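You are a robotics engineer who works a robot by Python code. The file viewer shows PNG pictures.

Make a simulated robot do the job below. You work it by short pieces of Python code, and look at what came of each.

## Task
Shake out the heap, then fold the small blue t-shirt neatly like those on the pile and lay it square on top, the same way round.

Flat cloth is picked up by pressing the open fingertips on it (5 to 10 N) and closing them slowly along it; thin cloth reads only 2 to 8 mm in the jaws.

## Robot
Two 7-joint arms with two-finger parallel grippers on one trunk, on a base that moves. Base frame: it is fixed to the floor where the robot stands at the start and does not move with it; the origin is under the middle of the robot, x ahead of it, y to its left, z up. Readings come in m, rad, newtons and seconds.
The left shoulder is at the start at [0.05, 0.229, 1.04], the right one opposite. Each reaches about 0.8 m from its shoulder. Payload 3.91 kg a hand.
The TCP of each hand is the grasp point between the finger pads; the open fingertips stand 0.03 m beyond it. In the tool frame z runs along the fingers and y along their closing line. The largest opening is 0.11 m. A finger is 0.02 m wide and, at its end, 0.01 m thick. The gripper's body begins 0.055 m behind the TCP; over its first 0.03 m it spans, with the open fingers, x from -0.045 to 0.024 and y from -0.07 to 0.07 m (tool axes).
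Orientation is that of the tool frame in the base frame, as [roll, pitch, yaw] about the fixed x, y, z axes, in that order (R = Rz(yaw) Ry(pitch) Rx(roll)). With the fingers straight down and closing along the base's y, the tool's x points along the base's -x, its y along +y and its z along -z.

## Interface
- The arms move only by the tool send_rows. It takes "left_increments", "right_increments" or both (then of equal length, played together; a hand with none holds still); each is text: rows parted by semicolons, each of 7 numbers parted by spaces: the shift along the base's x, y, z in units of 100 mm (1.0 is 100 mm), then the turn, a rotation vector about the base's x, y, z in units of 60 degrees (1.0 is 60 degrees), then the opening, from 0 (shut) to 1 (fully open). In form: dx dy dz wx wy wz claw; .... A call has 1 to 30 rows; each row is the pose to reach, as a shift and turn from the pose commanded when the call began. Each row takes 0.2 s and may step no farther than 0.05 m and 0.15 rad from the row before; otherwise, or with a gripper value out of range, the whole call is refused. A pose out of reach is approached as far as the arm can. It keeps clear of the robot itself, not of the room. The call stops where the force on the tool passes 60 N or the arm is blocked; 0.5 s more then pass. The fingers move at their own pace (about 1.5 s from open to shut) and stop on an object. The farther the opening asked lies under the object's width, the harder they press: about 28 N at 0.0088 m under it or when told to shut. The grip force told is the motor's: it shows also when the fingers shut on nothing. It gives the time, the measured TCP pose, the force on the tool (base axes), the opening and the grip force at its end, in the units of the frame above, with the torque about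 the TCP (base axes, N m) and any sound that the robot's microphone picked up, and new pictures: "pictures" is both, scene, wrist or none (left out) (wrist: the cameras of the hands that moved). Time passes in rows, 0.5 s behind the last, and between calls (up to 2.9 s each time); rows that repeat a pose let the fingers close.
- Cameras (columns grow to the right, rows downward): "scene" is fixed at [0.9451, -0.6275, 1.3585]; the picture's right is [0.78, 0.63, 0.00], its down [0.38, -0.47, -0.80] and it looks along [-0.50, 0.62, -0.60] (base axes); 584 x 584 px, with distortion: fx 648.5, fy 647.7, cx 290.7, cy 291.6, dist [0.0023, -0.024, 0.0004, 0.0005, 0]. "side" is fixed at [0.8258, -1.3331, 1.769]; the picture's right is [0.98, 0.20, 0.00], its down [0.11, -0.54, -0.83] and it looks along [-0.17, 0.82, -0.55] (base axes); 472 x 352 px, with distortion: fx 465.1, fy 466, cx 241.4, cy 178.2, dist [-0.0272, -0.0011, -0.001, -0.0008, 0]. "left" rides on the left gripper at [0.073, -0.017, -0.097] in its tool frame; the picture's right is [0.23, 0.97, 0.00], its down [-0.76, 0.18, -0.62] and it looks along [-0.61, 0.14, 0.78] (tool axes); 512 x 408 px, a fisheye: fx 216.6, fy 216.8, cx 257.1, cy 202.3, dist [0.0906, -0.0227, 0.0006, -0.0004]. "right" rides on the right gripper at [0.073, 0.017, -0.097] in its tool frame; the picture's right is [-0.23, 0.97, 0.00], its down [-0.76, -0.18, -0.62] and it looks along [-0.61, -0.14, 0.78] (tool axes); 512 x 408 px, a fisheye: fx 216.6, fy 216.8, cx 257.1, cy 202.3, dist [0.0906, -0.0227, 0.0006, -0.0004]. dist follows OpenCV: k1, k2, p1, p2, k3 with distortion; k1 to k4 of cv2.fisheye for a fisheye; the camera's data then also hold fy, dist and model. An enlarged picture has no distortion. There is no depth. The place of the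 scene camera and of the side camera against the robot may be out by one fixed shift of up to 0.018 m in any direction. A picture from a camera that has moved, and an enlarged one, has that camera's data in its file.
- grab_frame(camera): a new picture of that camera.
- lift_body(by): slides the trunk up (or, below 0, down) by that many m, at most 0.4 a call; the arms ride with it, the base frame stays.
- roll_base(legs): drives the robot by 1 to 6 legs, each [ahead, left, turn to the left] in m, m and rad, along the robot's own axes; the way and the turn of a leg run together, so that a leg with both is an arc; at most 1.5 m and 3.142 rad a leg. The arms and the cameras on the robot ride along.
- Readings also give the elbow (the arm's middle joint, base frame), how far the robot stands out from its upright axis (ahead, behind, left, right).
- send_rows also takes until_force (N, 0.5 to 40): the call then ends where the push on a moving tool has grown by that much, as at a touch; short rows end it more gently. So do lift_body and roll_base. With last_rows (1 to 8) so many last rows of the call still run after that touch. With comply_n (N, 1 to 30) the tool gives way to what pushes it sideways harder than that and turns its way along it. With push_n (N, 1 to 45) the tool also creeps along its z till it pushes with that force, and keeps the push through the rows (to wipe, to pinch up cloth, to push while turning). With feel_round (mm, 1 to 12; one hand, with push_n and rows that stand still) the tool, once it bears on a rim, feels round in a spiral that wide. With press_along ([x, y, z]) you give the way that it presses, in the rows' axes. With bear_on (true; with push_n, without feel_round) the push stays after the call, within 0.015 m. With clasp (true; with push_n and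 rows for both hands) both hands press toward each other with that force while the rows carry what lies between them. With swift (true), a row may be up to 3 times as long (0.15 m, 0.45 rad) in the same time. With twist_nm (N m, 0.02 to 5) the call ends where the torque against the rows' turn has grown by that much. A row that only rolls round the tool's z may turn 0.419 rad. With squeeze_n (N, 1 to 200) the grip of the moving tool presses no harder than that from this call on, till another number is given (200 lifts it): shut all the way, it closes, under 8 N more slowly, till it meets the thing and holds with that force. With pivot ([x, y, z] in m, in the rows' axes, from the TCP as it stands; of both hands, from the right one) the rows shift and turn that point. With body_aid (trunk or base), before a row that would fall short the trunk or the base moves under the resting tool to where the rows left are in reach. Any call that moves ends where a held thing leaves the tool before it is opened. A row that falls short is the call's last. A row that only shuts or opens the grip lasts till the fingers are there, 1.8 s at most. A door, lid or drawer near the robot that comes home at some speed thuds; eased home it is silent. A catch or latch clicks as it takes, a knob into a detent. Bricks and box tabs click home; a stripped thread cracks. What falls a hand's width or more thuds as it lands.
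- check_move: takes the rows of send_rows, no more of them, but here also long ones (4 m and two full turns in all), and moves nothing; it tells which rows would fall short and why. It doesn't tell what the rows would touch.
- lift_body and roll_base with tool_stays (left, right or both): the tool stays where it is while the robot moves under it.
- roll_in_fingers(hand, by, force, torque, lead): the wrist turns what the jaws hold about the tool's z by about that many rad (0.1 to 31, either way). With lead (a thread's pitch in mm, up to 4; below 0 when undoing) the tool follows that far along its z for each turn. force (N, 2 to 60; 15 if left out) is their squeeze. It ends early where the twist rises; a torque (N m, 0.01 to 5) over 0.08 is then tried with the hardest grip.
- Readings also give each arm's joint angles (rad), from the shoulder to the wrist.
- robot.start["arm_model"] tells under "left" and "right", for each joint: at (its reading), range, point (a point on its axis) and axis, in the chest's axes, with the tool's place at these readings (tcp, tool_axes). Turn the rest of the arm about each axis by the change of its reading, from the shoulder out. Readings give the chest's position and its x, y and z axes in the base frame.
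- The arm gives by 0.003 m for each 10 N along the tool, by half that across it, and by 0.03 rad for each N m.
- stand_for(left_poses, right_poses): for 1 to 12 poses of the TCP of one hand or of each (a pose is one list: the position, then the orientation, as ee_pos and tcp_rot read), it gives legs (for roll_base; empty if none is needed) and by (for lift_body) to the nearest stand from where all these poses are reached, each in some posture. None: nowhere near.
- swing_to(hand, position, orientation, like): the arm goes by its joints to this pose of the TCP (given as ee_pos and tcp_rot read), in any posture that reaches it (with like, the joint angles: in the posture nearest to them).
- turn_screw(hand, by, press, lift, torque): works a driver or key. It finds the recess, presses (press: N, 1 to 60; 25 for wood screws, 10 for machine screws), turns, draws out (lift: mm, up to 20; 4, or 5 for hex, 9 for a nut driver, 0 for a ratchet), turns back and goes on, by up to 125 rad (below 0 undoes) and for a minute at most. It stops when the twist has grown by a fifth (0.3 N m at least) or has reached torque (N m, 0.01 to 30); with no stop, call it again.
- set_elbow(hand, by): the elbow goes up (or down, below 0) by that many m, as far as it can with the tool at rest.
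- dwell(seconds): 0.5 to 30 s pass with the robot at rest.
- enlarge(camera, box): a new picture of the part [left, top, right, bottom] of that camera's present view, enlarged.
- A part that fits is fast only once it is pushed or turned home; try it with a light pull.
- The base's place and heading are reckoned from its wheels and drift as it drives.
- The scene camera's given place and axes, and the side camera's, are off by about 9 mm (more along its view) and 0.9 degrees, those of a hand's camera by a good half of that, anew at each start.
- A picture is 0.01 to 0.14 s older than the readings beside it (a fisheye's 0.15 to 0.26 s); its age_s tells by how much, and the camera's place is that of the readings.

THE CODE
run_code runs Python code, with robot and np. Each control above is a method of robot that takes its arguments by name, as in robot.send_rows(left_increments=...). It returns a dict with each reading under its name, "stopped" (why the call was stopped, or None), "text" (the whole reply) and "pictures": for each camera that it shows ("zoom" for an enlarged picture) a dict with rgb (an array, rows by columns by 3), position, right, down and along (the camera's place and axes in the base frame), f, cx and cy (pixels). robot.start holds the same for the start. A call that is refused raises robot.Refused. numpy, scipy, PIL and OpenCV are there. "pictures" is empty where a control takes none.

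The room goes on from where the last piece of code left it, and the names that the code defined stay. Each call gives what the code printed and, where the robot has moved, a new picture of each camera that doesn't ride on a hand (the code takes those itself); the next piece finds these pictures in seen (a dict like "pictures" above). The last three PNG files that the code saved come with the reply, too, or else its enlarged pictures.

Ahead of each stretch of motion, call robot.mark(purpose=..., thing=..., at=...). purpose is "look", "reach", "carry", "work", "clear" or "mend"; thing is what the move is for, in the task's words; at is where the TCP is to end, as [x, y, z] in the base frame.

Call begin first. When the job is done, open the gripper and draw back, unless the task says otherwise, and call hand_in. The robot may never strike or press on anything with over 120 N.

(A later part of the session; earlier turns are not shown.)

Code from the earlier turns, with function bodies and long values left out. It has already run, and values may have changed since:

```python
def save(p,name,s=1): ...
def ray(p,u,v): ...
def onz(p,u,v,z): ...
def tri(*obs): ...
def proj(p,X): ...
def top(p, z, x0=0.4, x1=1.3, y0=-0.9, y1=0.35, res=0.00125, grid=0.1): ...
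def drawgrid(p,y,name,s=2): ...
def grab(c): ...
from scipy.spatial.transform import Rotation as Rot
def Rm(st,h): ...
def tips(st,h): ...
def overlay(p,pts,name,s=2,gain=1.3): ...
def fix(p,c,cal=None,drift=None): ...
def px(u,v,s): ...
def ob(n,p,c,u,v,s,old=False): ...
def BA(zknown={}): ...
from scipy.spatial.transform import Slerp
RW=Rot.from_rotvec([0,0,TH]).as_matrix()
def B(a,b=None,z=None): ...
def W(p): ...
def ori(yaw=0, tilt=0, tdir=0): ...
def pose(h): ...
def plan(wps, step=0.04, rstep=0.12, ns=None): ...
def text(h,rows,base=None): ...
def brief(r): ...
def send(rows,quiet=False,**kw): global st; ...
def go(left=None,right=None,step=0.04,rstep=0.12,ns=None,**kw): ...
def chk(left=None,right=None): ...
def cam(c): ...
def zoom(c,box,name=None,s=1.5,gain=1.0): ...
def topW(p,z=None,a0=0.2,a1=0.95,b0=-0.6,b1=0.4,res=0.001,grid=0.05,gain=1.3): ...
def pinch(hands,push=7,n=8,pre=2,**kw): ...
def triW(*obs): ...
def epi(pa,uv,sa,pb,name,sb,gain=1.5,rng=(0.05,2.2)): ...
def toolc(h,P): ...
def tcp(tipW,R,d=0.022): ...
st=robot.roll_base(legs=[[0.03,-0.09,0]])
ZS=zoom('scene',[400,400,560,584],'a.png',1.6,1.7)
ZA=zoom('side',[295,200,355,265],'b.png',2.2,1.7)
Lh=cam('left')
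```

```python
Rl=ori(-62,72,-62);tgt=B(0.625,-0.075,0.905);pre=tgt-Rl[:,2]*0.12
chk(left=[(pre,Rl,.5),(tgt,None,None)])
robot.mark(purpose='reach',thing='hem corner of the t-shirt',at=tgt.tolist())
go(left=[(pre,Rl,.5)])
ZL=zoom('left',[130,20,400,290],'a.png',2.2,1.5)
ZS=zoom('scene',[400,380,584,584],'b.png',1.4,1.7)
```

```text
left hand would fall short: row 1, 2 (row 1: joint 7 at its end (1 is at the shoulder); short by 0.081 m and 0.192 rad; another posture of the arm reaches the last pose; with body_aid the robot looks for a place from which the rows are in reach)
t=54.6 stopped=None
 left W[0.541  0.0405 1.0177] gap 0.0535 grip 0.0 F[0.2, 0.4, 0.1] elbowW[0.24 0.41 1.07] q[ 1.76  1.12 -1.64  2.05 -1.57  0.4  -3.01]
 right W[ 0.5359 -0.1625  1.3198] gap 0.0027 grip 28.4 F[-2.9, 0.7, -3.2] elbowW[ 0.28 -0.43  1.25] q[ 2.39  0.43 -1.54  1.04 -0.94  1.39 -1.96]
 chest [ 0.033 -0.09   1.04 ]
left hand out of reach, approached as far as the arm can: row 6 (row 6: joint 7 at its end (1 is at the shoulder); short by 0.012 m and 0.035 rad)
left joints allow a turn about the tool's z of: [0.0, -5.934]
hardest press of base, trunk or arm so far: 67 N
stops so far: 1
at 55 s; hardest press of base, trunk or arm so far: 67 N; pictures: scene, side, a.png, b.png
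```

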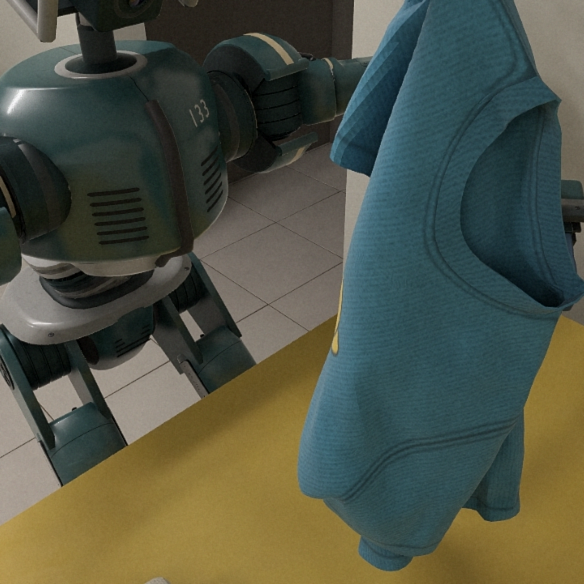

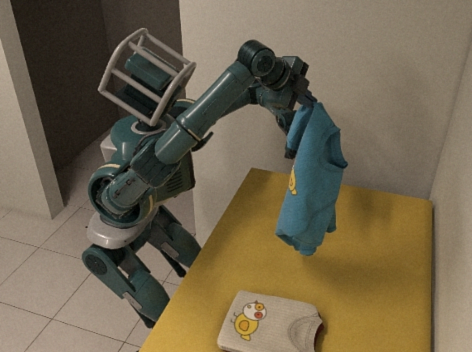

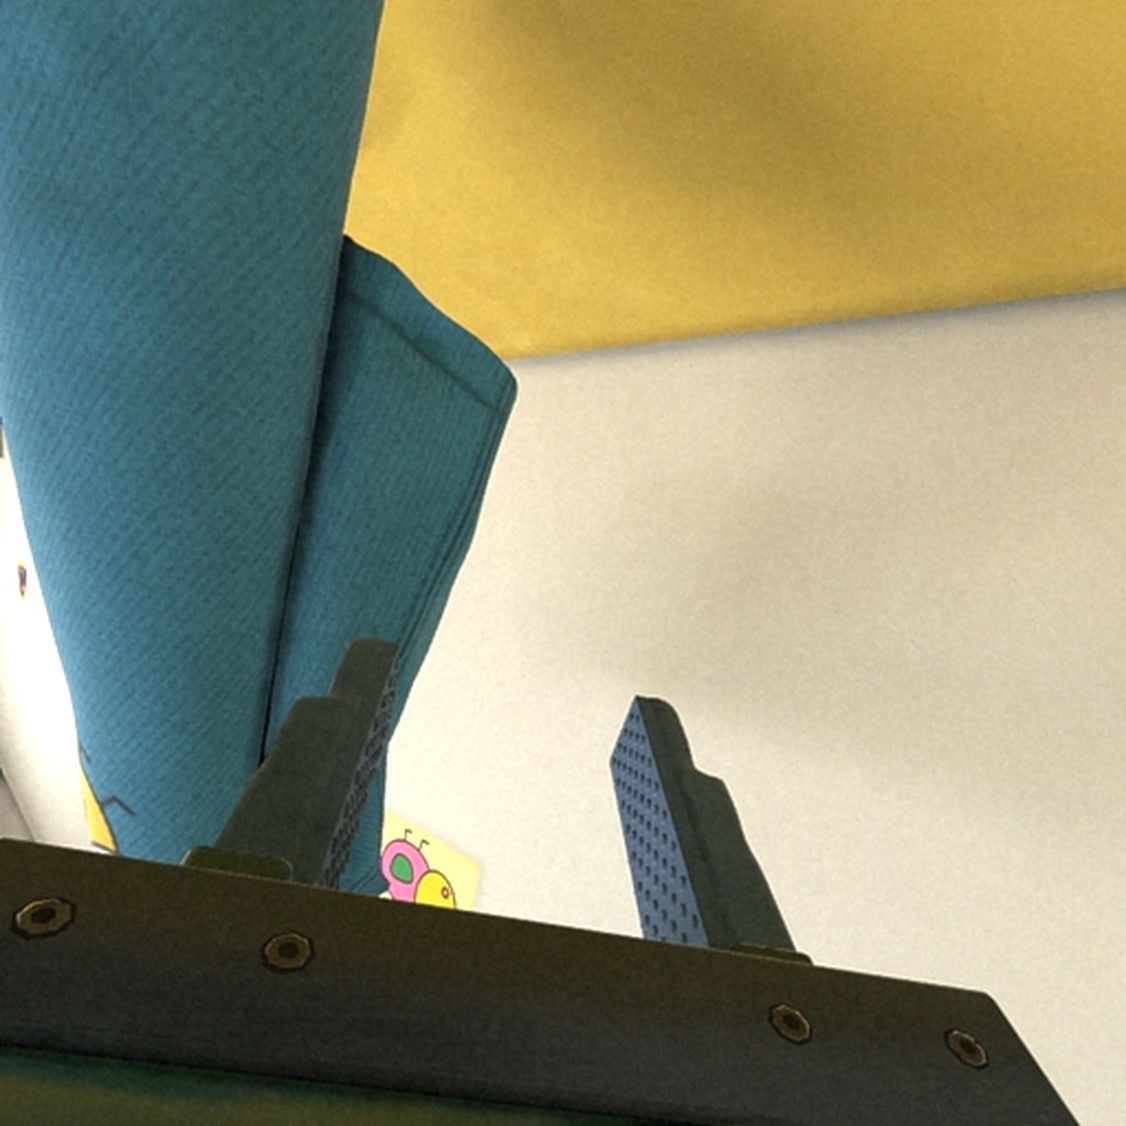

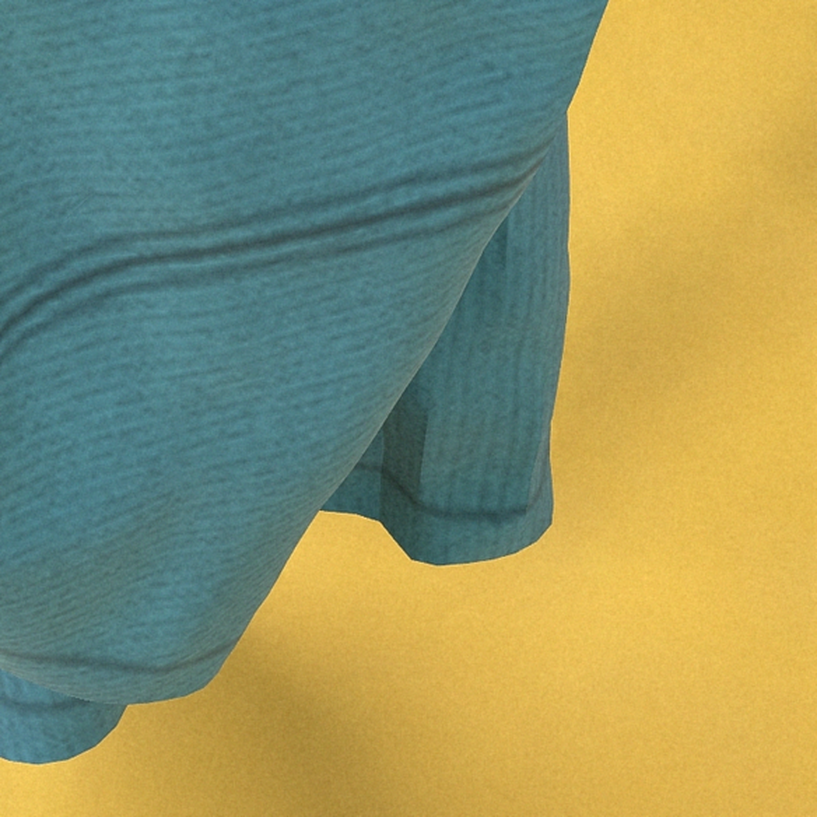

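```python
ZL=zoom('left',[130,20,400,290],'a.png',2.2,1.5)
ZS=zoom('scene',[400,380,584,584],'b.png',1.4,1.7)
ZA=zoom('side',[295,200,355,265],'c.png',2.2,1.7)
print('corner',triW((ZL,515,385,2.2),(ZS,552,522,1.4)))
print('fold',triW((ZL,345,237,2.2),(ZS,330,510,1.4)))
print(W(pose('right')[0]+pose('right')[1][:,2]*0.02), RW.T@pose('right')[1])
print(RW.T@pose('left')[1])
```

```text
corner (array([ 0.6392, -0.1007,  0.9066]), [0.0009, 0.0009])
fold (array([ 0.5871, -0.1207,  0.884 ]), [0.0151, 0.0151])
[ 0.54502104 -0.15056808  1.30662029] [[-0.8787984   0.14080815  0.45594565]
 [ 0.41974119  0.68261682  0.598207  ]
 [-0.22700374  0.71708252 -0.65898555]]
[[-0.22300894  0.77440425  0.59208536]
 [ 0.26145633  0.63264349 -0.7289738 ]
 [-0.93909936 -0.00776321 -0.34355805]]
at 55 s; hardest press of base, trunk or arm so far: 67 N; pictures: a.png, b.png, c.png
```

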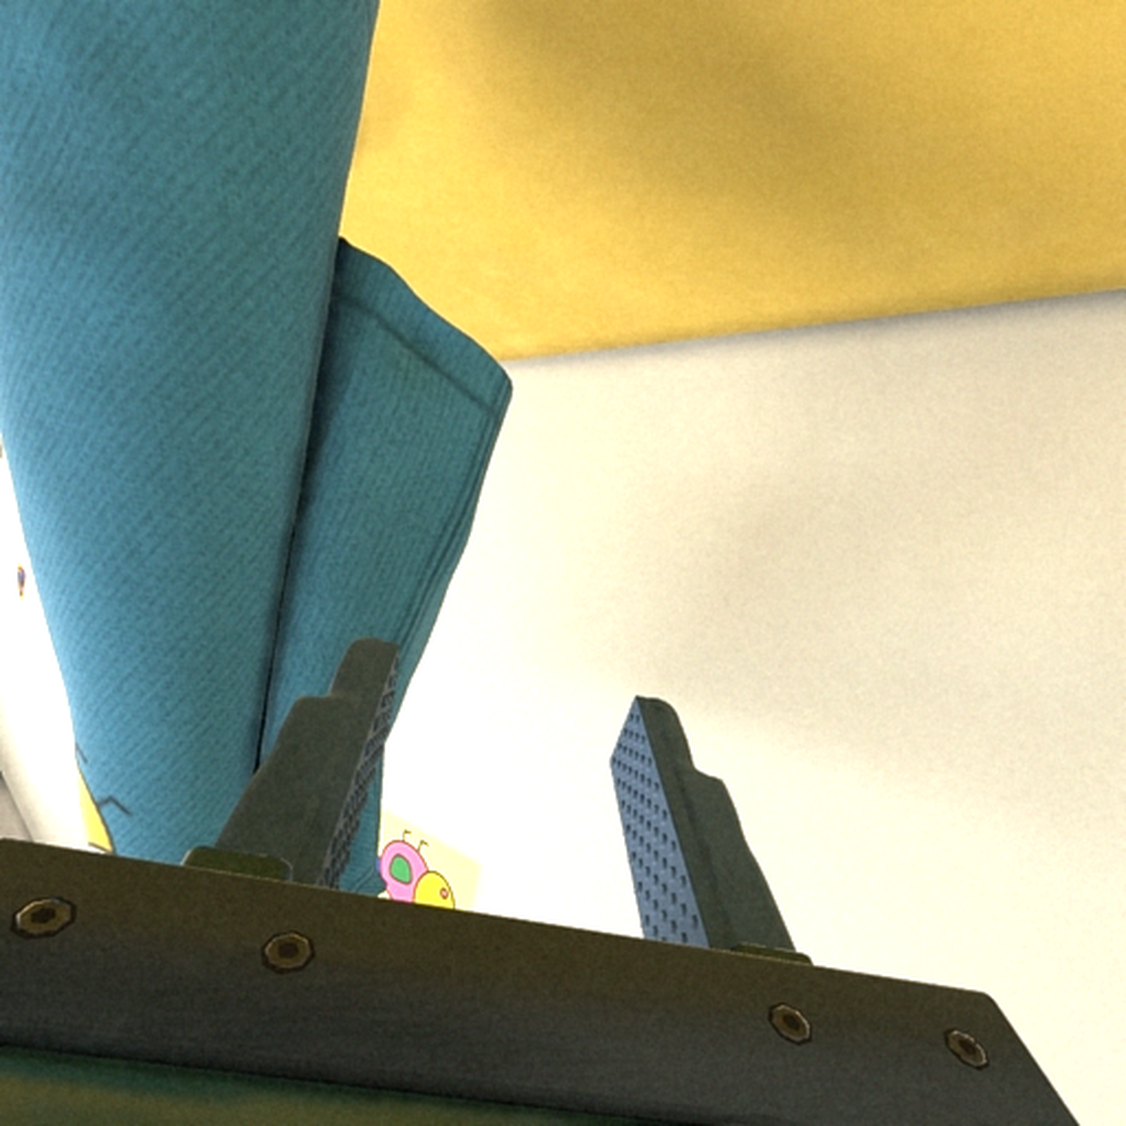

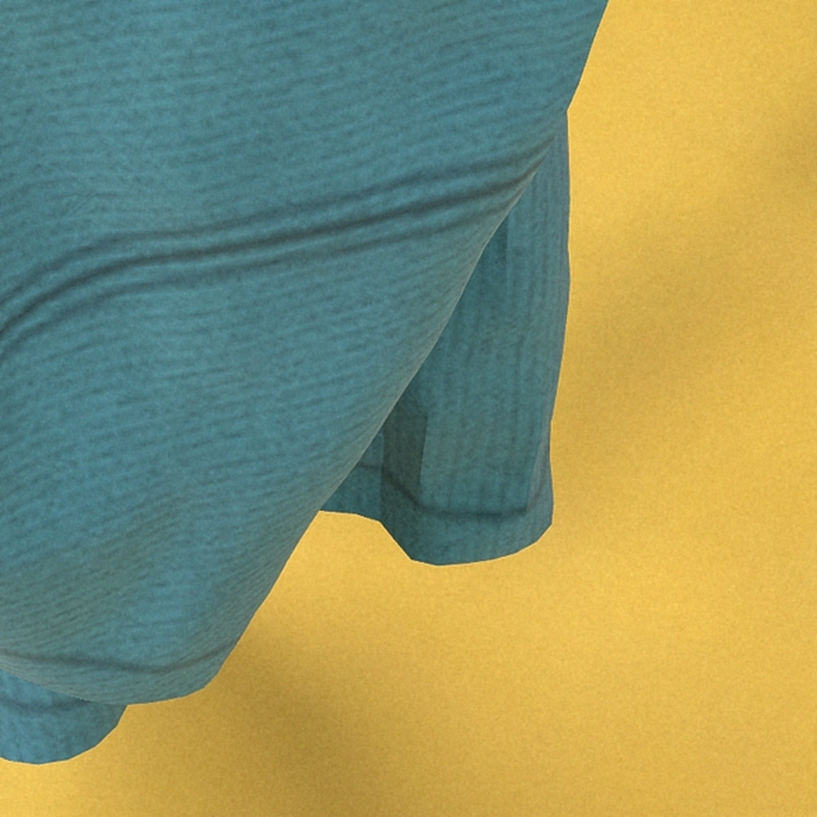

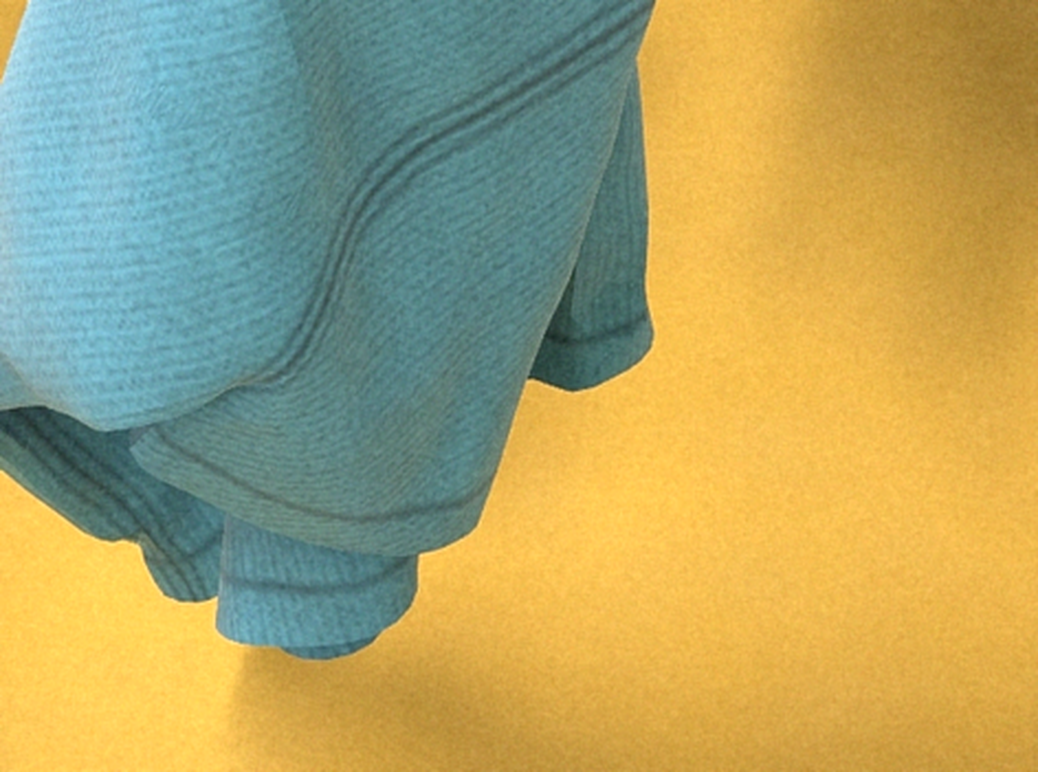

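```python
def rz(d): return Rot.from_rotvec([0,0,np.radians(d)]).as_matrix()
def roll(R,d): return R@rz(d)
def ok(rows):
    n=len(next(iter(rows.values())));idx=sorted(set(list(range(n-1,-1,-int(np.ceil(n/30))))))
    t=robot.check_move(**{h+'_increments':text(h,[w[i] for i in idx]) for h,w in rows.items()})['text']
    return ('every row is in reach' in t),t
def tryp(left=None,right=None,**kw):
    rows=plan({h:w for h,w in(('left',left),('right',right)) if w is not None},**kw);o,t=ok(rows);return o,t,rows
_send=send
def go(left=None,right=None,step=0.04,rstep=0.12,ns=None,force=False,**kw):
    o,t,rows=tryp(left,right,step=step,rstep=rstep,ns=ns)
    if not o and not force: raise RuntimeError(t)
    return send(rows,**kw)
p,R=pose('right')
for ang in(35,45,55):
  for pos in[(0.48,-0.12,1.30),(0.46,-0.14,1.30),(0.5,-0.16,1.30)]:
    Rn=rz(ang)@R
    print(ang,pos,tryp(right=[(tcp(pos,Rn,0.02),Rn,0)])[1][:200])
Rl=ori(180-105,70,-105);pre=B(0.52,0.02,0.93)-Rl[:,2]*0.11
Rl_mid=ori(10,70,-78)
print(tryp(left=[(B(0.545,0.1,1.0),Rl_mid,.5),(pre,Rl,.5),(B(0.52,0.02,0.93),Rl,.5)])[1])
```

```text
35 (0.48, -0.12, 1.3) every row is in reach
35 (0.46, -0.14, 1.3) every row is in reach
35 (0.5, -0.16, 1.3) every row is in reach
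45 (0.48, -0.12, 1.3) every row is in reach
45 (0.46, -0.14, 1.3) every row is in reach
45 (0.5, -0.16, 1.3) every row is in reach
55 (0.48, -0.12, 1.3) every row is in reach
55 (0.46, -0.14, 1.3) every row is in reach
55 (0.5, -0.16, 1.3) every row is in reach
every row is in reach
at 55 s; hardest press of base, trunk or arm so far: 67 N; pictures: scene, side
```

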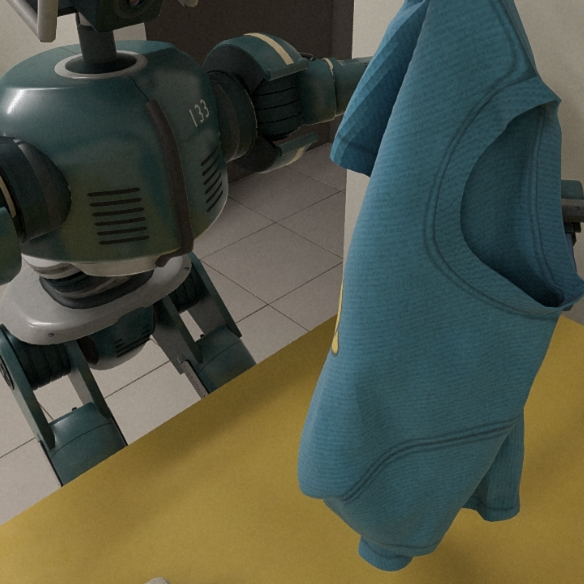

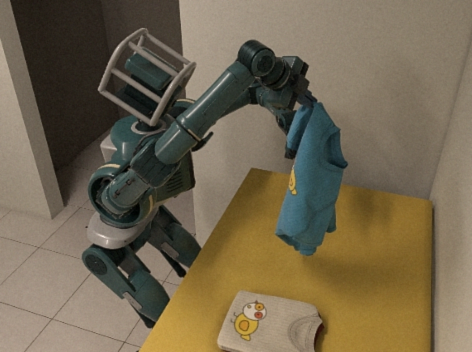

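```python
p,R=pose('right');Rn=rz(45)@R;rp=tcp((0.48,-0.13,1.305),Rn,0.02)
Rl=ori(180-105,72,-105);tgt=B(0.511,-0.028,0.925);pre=tgt-Rl[:,2]*0.115
robot.mark(purpose='reach',thing='hem corner of the t-shirt',at=tgt.tolist())
go(left=[(B(0.545,0.085,0.995),Rl_mid,.5),(pre,Rl,.5)],right=[((p+rp)/2,rz(25)@R,0),(rp,Rn,0)],rstep=0.14)
```

```text
t=60.2 stopped=None
 left W[0.5386 0.0778 0.9597] gap 0.0535 grip 0.1 F[0.1, 0.7, -0.4] elbowW[0.3  0.35 0.99] q[ 1.34  0.83 -1.25  1.27 -0.52  1.46 -1.44]
 right W[ 0.4826 -0.1452  1.3182] gap 0.0027 grip 28.3 F[-2.2, 1.2, -2.9] elbowW[ 0.32 -0.39  1.23] q[ 2.24  0.29 -1.27  0.73 -0.66  1.8  -2.58]
 chest [ 0.033 -0.09   1.038]
left joints allow a turn about the tool's z of: [1.745, -4.887]
right joints allow a turn about the tool's z of: [5.934, -0.524]
hardest press of base, trunk or arm so far: 67 N
stops so far: 1
at 60 s; hardest press of base, trunk or arm so far: 67 N; pictures: scene, side
```

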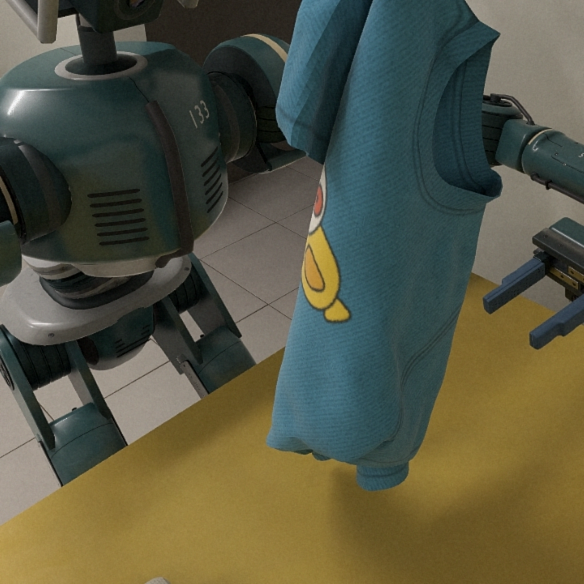

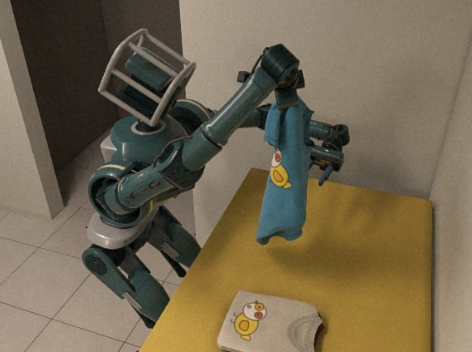

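```python
ZL=zoom('left',[130,20,400,290],'a.png',2.2,1.5)
ZS=zoom('scene',[280,300,520,540],'b.png',1.6,1.7)
ZA=zoom('side',[260,165,350,255],'c.png',2.2,1.7)
```

```text
at 62 s; hardest press of base, trunk or arm so far: 67 N; pictures: a.png, b.png, c.png
```

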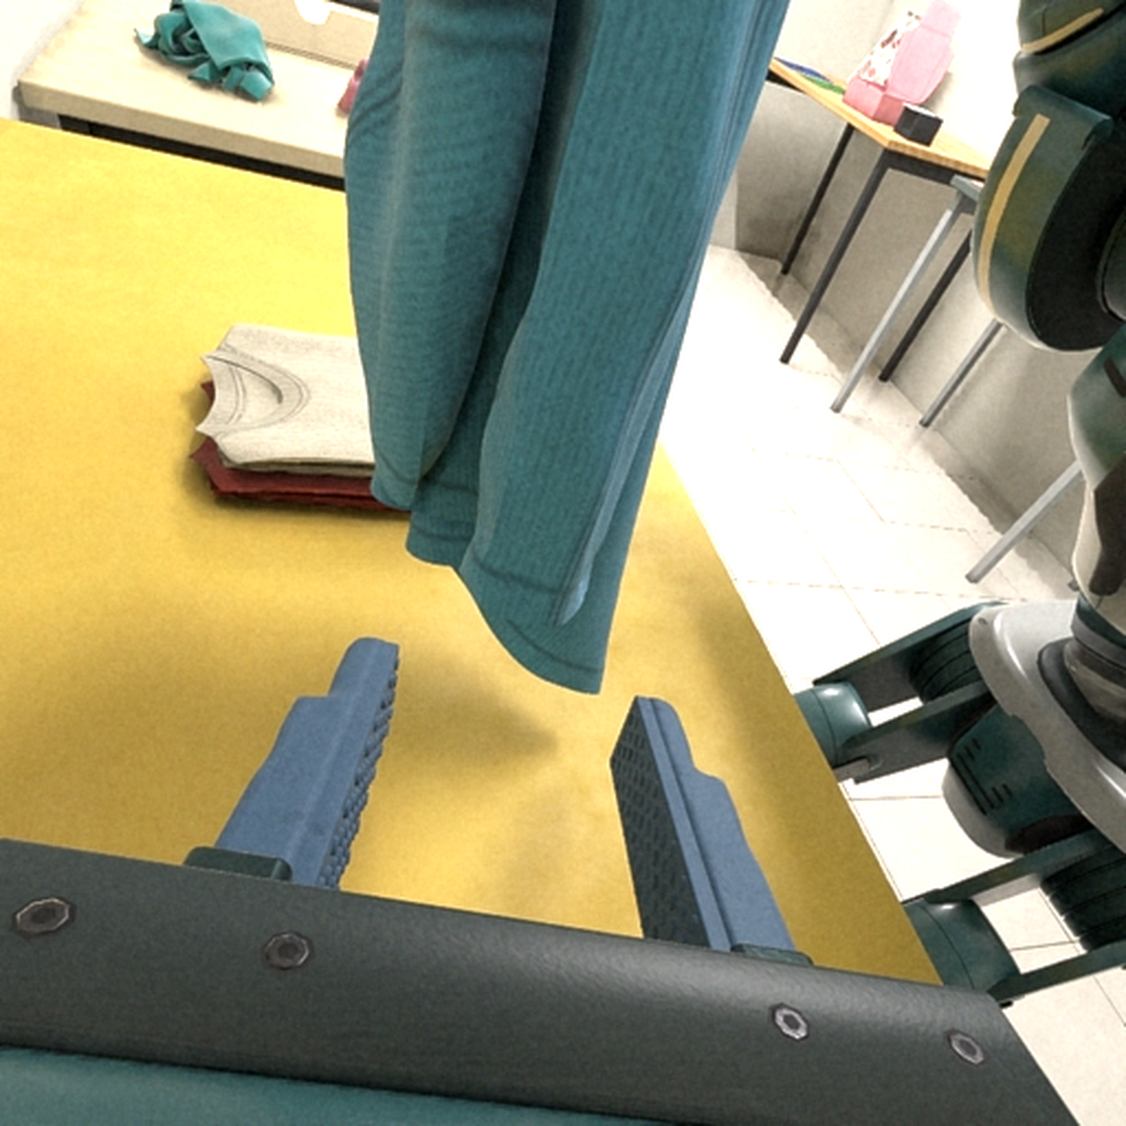

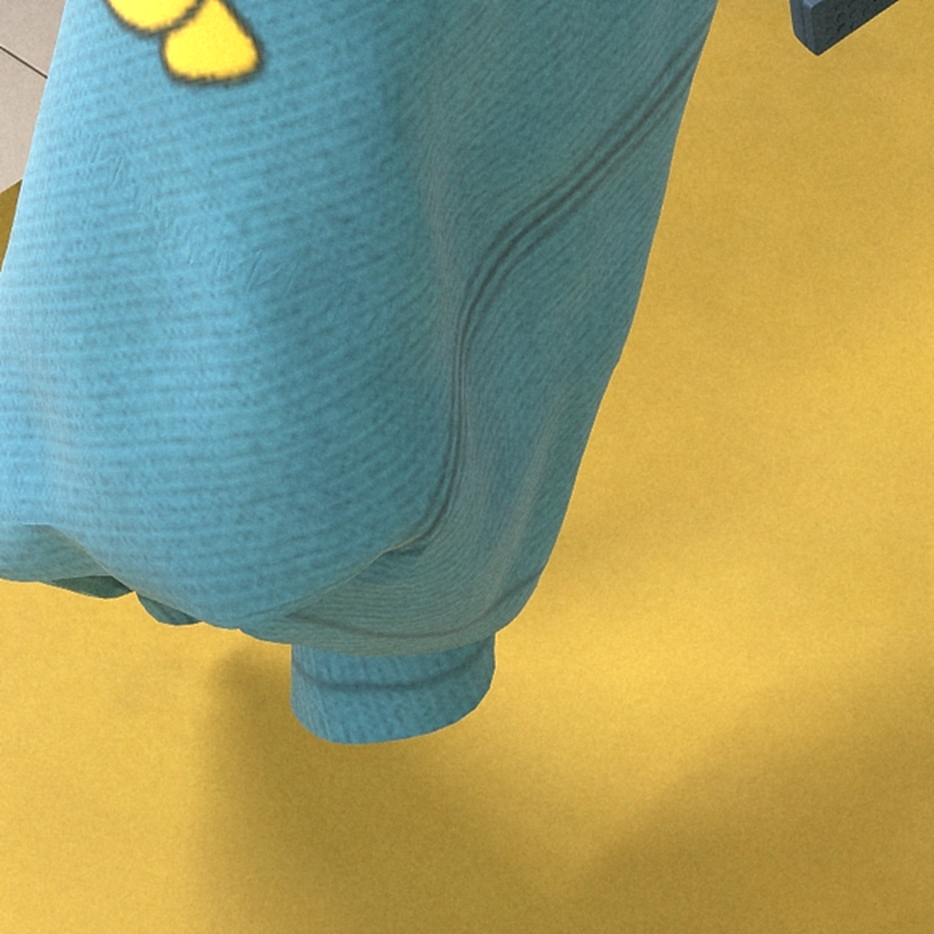

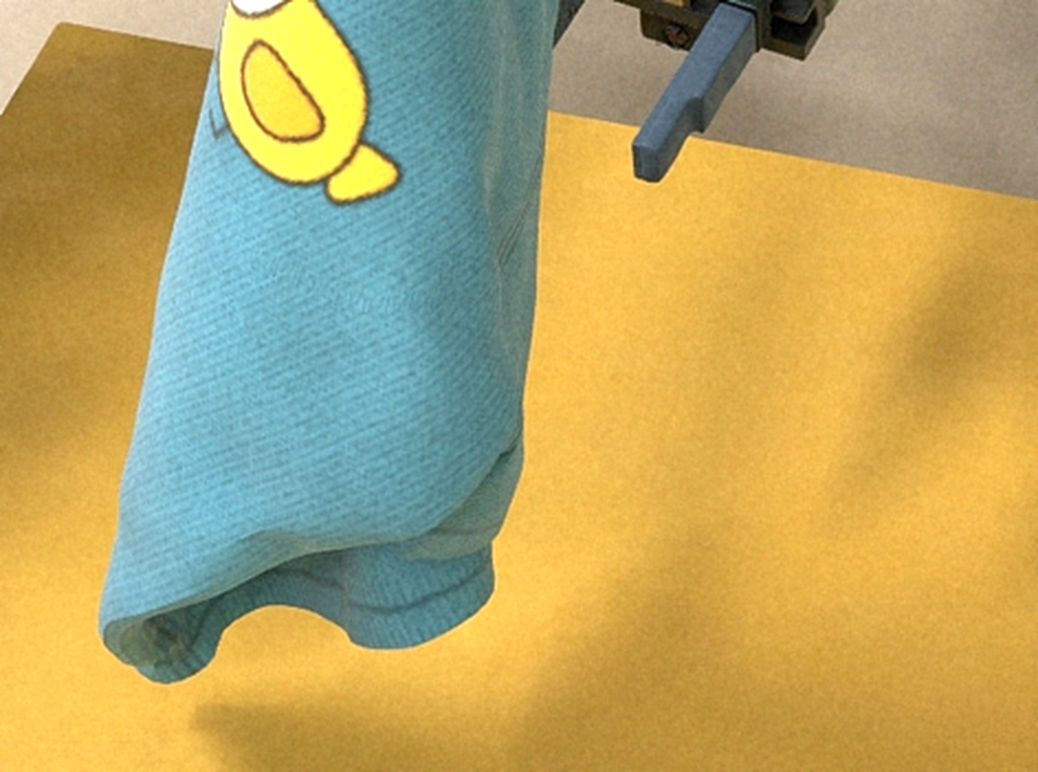

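```python
c=onz(ZL,*px(562,622,2.2),0.905);print(W(c),toolc('left',c),np.linalg.norm(W(c)[:2]-[0.48,-0.13]))
ZL1=ZL
p,R=pose('left')
G=c+np.array([0,0,0.02])
go(left=[(G-R[:,2]*0.055,R,.5)])
ZL=zoom('left',[130,20,400,290],'a.png',2.2,1.5)
```

```text
[ 0.48824928 -0.0290492   0.905     ] [-0.0162  0.0212  0.1274] 0.10128728713139665
t=62.7 stopped=None
 left W[0.5017 0.0216 0.9421] gap 0.0535 grip 0.0 F[-0.2, 0.0, 0.3] elbowW[0.3  0.36 0.98] q[ 1.29  0.85 -1.28  1.52 -0.55  1.23 -1.39]
 right W[ 0.4826 -0.1451  1.3181] gap 0.0027 grip 28.0 F[-2.6, 1.1, -2.8] elbowW[ 0.32 -0.39  1.23] q[ 2.23  0.29 -1.27  0.74 -0.66  1.79 -2.58]
 chest [ 0.033 -0.09   1.04 ]
left joints allow a turn about the tool's z of: [1.92, -5.061]
hardest press of base, trunk or arm so far: 67 N
stops so far: 1
at 63 s; hardest press of base, trunk or arm so far: 67 N; pictures: scene, side, a.png
```

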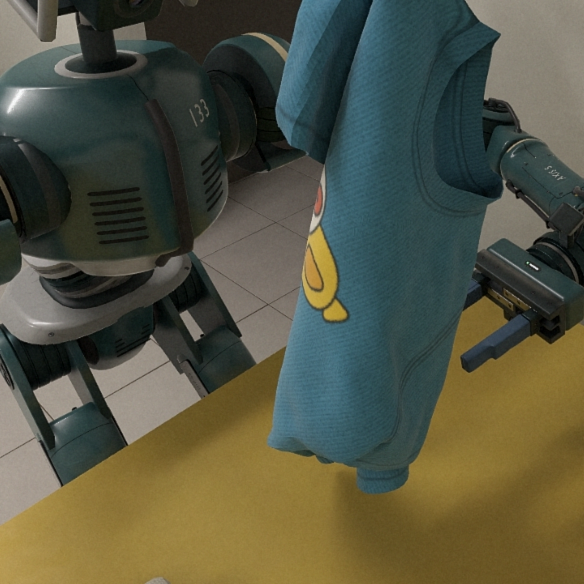

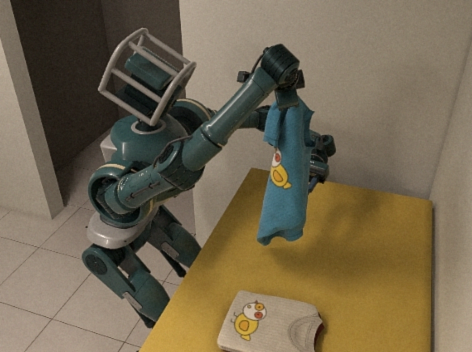

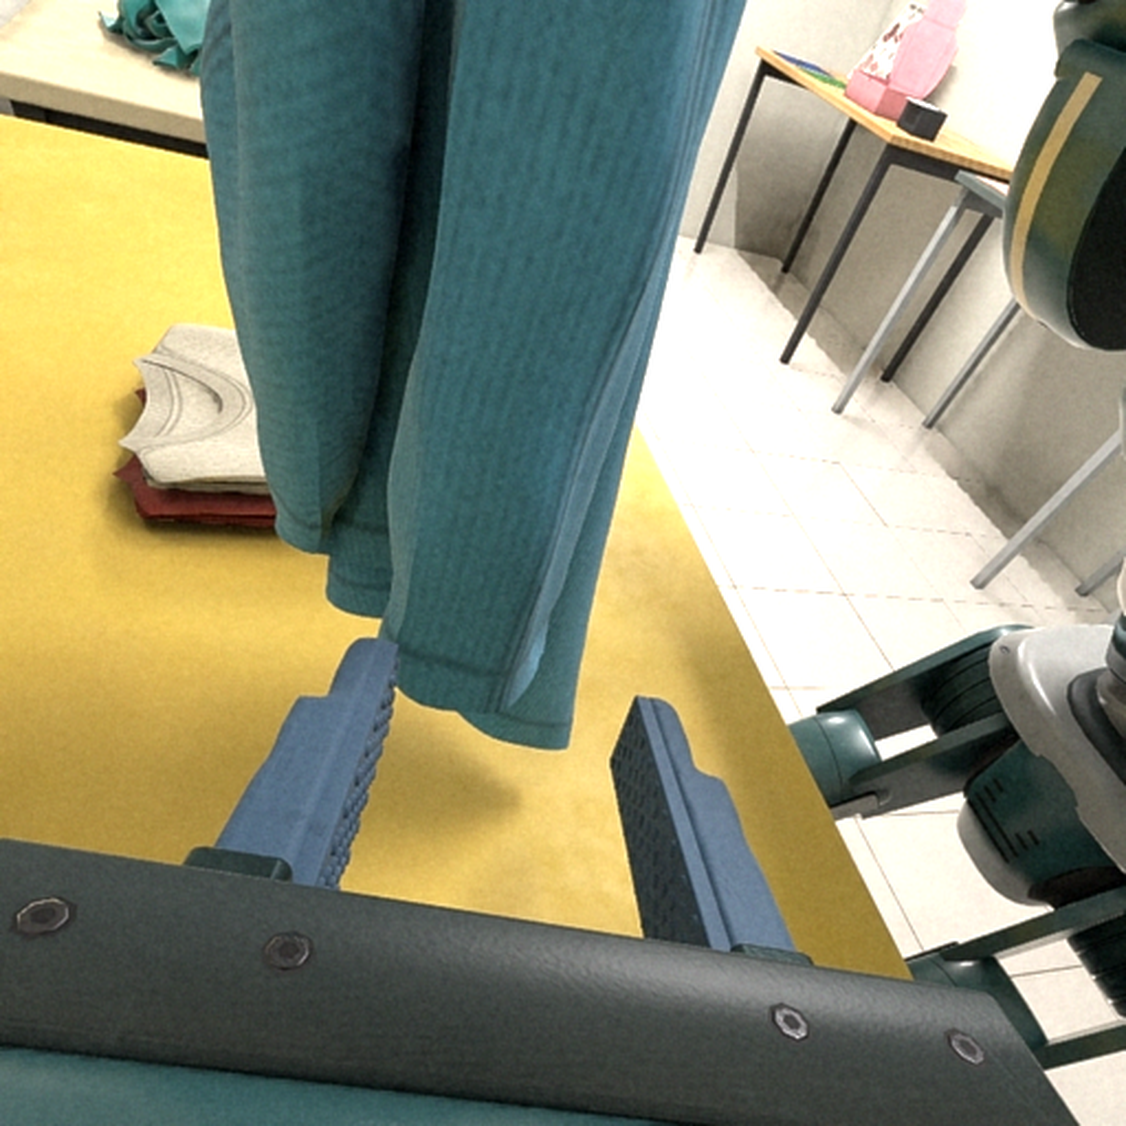

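```python
cW,e=triW((ZL1,562,622,2.2),(ZL,503,712,2.2));print(cW,e,W(c),toolc('left',B(cW)))
c2=(B(cW)+c)/2
p,R=pose('left')
G=c2+np.array([0,0,0.026])-R[:,2]*0.003
go(left=[(G,R,.5)],step=0.025,quiet=True)
ZL=zoom('left',[130,20,400,290],'a.png',1.6,1.5)
```

```text
[ 0.4915 -0.0209  0.9119] [0.0007, 0.0007] [ 0.48824928 -0.0290492   0.905     ] [-0.0153 -0.0011  0.0509]
at 64 s; hardest press of base, trunk or arm so far: 67 N; pictures: scene, side, a.png
```

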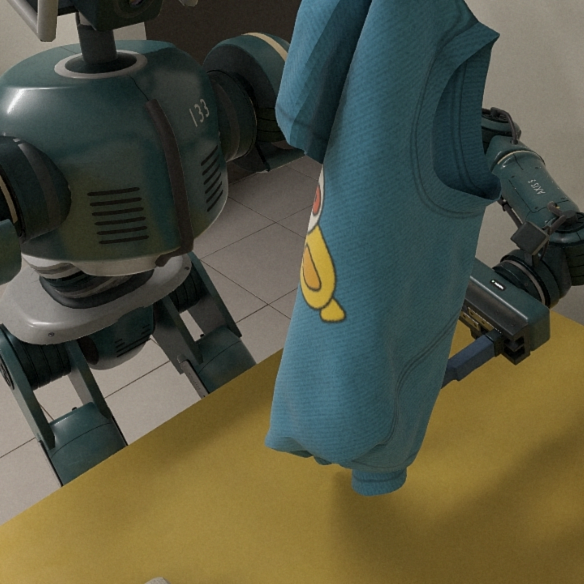

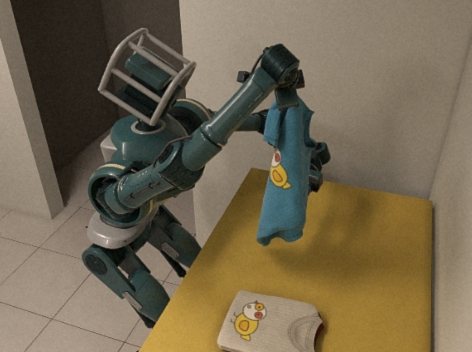

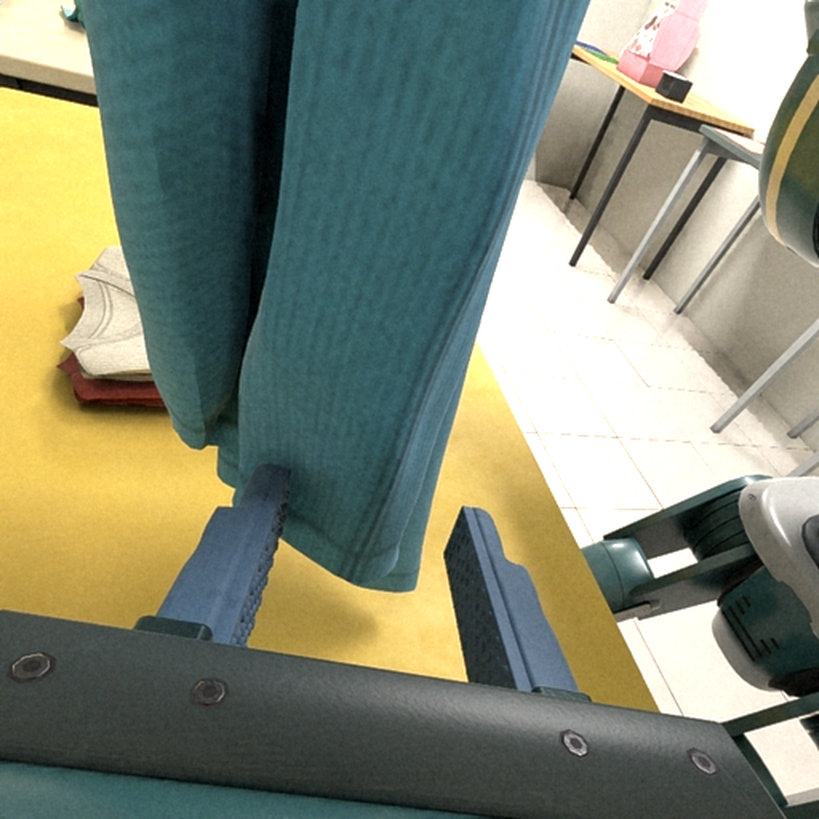

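```python
p,R=pose('left')
G=p-R[:,1]*0.008+R[:,2]*0.004
go(left=[(p+(G-p)*k/5,R,.5*(1-k/5)) for k in range(1,6)]+[(G,R,0)]*3)
ZL=zoom('left',[130,20,400,290],'a.png',1.6,1.5)
```

```text
t=66.2 stopped=None
 left W[ 0.4978 -0.0283  0.934 ] gap 0.0025 grip 28.2 F[0.0, 0.3, 0.6] elbowW[0.31 0.34 0.98] q[ 1.28  0.76 -1.29  1.55 -0.59  1.12 -1.34]
 right W[ 0.4825 -0.1452  1.3182] gap 0.0027 grip 28.4 F[-2.3, 1.4, -3.0] elbowW[ 0.32 -0.39  1.23] q[ 2.23  0.29 -1.27  0.74 -0.66  1.79 -2.58]
 chest [ 0.033 -0.09   1.04 ]
left joints allow a turn about the tool's z of: [1.92, -5.061]
hardest press of base, trunk or arm so far: 67 N
stops so far: 1
at 66 s; hardest press of base, trunk or arm so far: 67 N; pictures: scene, side, a.png
```

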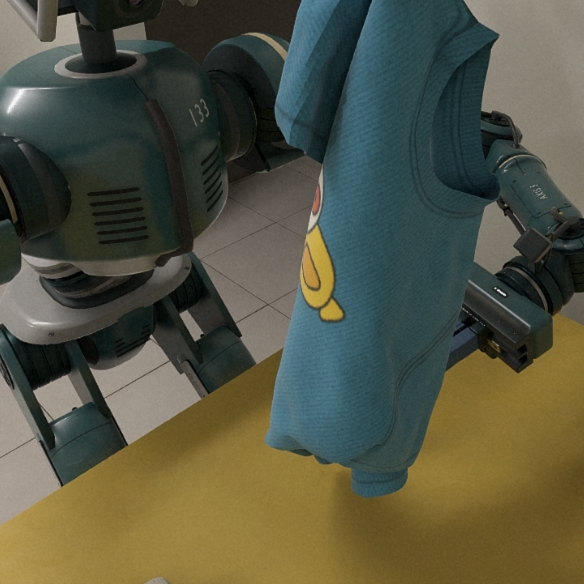

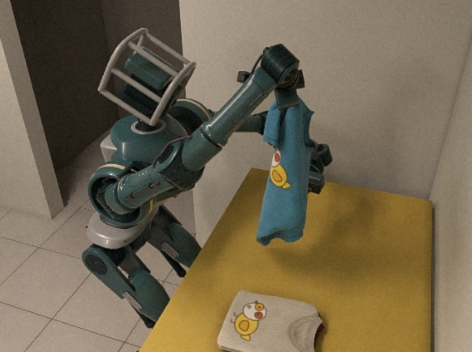

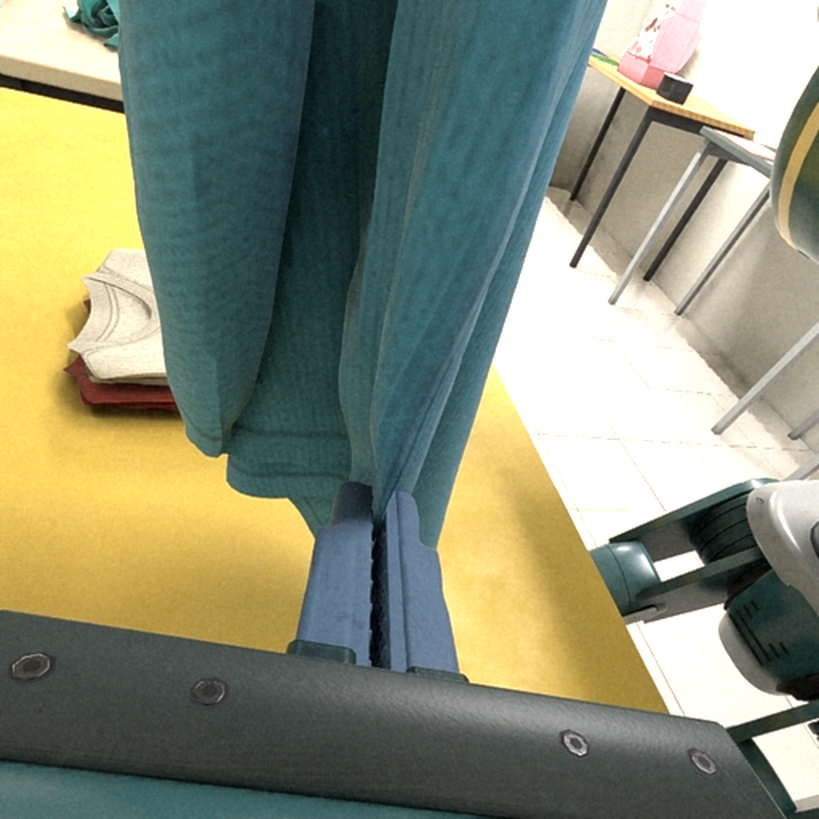

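```python
def grip(h,d=0.022):
    p,R=pose(h);return W(p+R[:,2]*d)
def sl(Ra,Rb,t): return Slerp([0,1],Rot.from_matrix([Ra,Rb]))(t).as_matrix()
gl,gr=grip('left'),grip('right');D=np.linalg.norm(gl-gr);print(gl,gr,D)
Rl0=pose('left')[1];Rr0=pose('right')[1]
RlH=ori(90,55,-20);RrH=ori(-90,62,78)
grH=np.array([0.58,-0.15,1.25]);d0=(gl-gr)/D;d1=np.array([0,1.,0])
Lw=[];Rw=[]
for t in(0.25,0.5,0.75,1):
    om=np.arccos(d0@d1);d=(np.sin((1-t)*om)*d0+np.sin(t*om)*d1)/np.sin(om)
    g=gr+(grH-gr)*t**1.5;Ra=sl(Rl0,RlH,t);Rb=sl(Rr0,RrH,t)
    Lw.append((tcp(g+d*(D-0.012),Ra),Ra,0));Rw.append((tcp(g,Rb),Rb,0))
robot.mark(purpose='work',thing='shake out the t-shirt: spread it between both hands',at=Lw[-1][0].tolist())
go(left=Lw,right=Rw)
ZA=zoom('side',[240,50,420,260],'a.png',2.2,1.5)
save(cam('left'),'l.png',1.7);save(cam('right'),'r.png',1.7)
```

```text
[ 0.49234873 -0.04850482  0.92727203] [ 0.48021773 -0.12874459  1.30372718] 0.3851026676741186
t=70.1 stopped=None
 left W[0.5627 0.2296 1.2636] gap 0.0025 grip 28.0 F[-0.5, -0.2, -0.4] elbowW[0.24 0.38 1.15] q[ 2.13  0.96 -1.22  1.4  -1.53  1.47 -1.03]
 right W[ 0.5757 -0.1686  1.2606] gap 0.0027 grip 28.0 F[-3.7, 1.9, -3.2] elbowW[ 0.31 -0.45  1.2 ] q[ 2.19  0.51 -1.63  1.   -0.48  1.25 -0.94]
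 chest [ 0.033 -0.09   1.04 ]
left joints allow a turn about the tool's z of: [1.92, -4.014]
right joints allow a turn about the tool's z of: [4.363, -2.269]
hardest press of base, trunk or arm so far: 67 N
stops so far: 1
at 71 s; hardest press of base, trunk or arm so far: 67 N; pictures: scene, side, a.png, l.png, r.png
```

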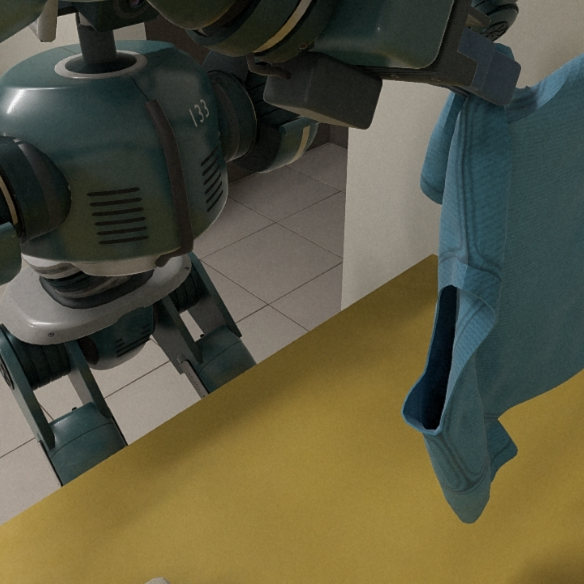

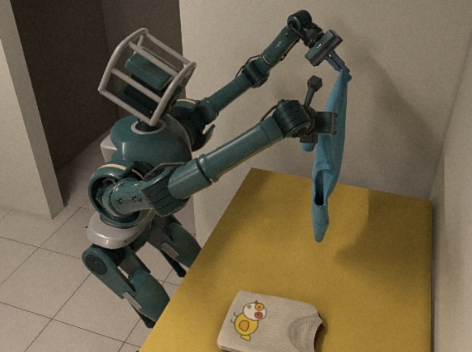

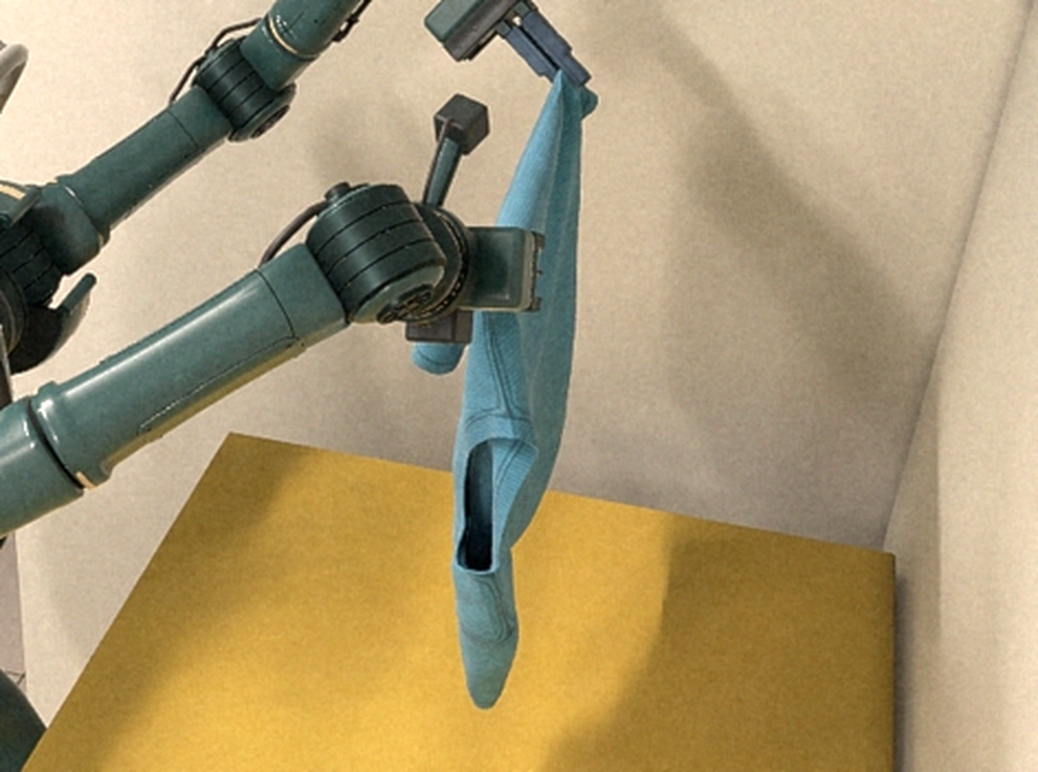

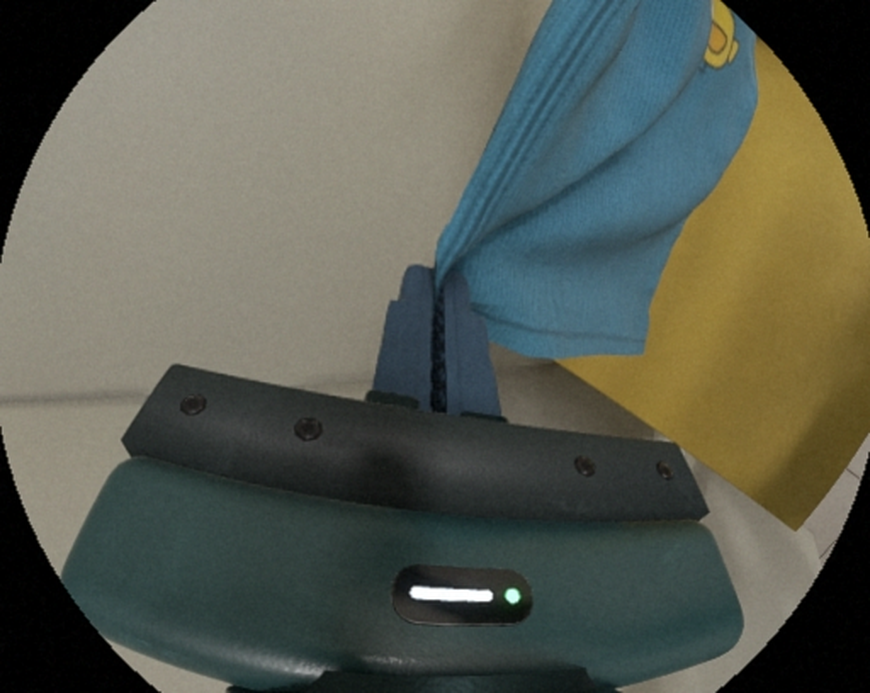

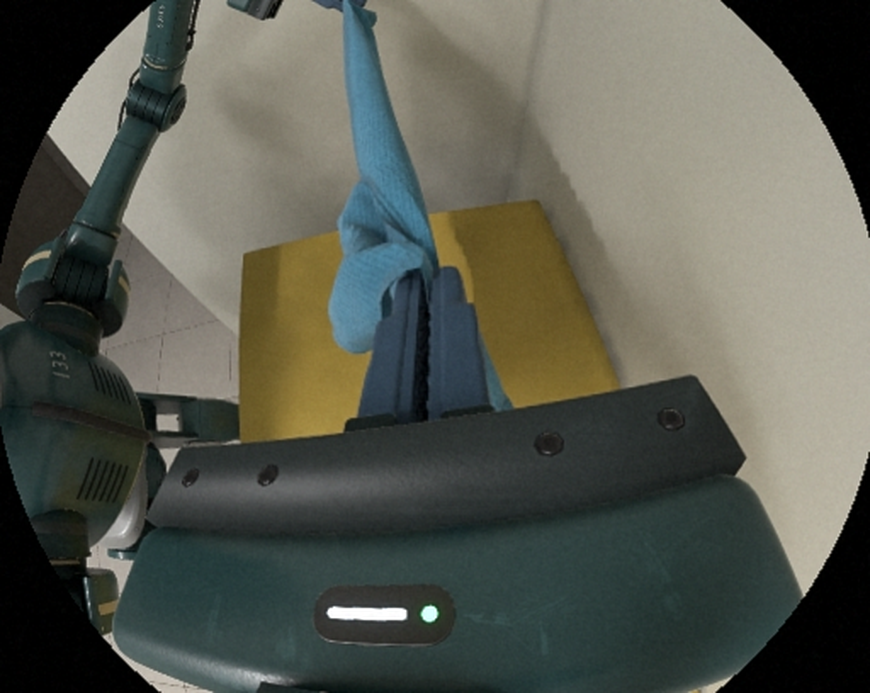

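```python
S=cam('scene');ZA=zoom('side',[240,50,420,260],None)
print('lowest',triW((S,470,522,1),(ZA,485,708,2.2)))
print('neck up',triW((S,456,288,1),(ZA,505,440,2.2)),'neck low',triW((S,432,432,1),(ZA,480,570,2.2)))
print('cuff near',triW((S,430,200,1),(ZA,432,373,2.2)))
Lh=cam('left');print('hem low corner',W(onz(Lh,*px(645,352,1.7),0.95)))
print(grip('left'),grip('right'))
save(zoom('scene',[380,20,584,260]),'a.png',1.6)
```

```text
lowest (array([ 0.6   , -0.0875,  0.8311]), [0.0021, 0.0021])
neck up (array([ 0.6031, -0.1978,  1.1607]), [0.0009, 0.0009]) neck low (array([ 0.5975, -0.1876,  1.0408]), [0.0023, 0.0023])
cuff near (array([ 0.5412, -0.1369,  1.1651]), [0.0002, 0.0002])
hem low corner [0.55284743 0.24132821 0.95      ]
[0.57972109 0.22358601 1.25097355] [ 0.57962723 -0.14964046  1.25023066]
at 71 s; hardest press of base, trunk or arm so far: 67 N; pictures: a.png
```

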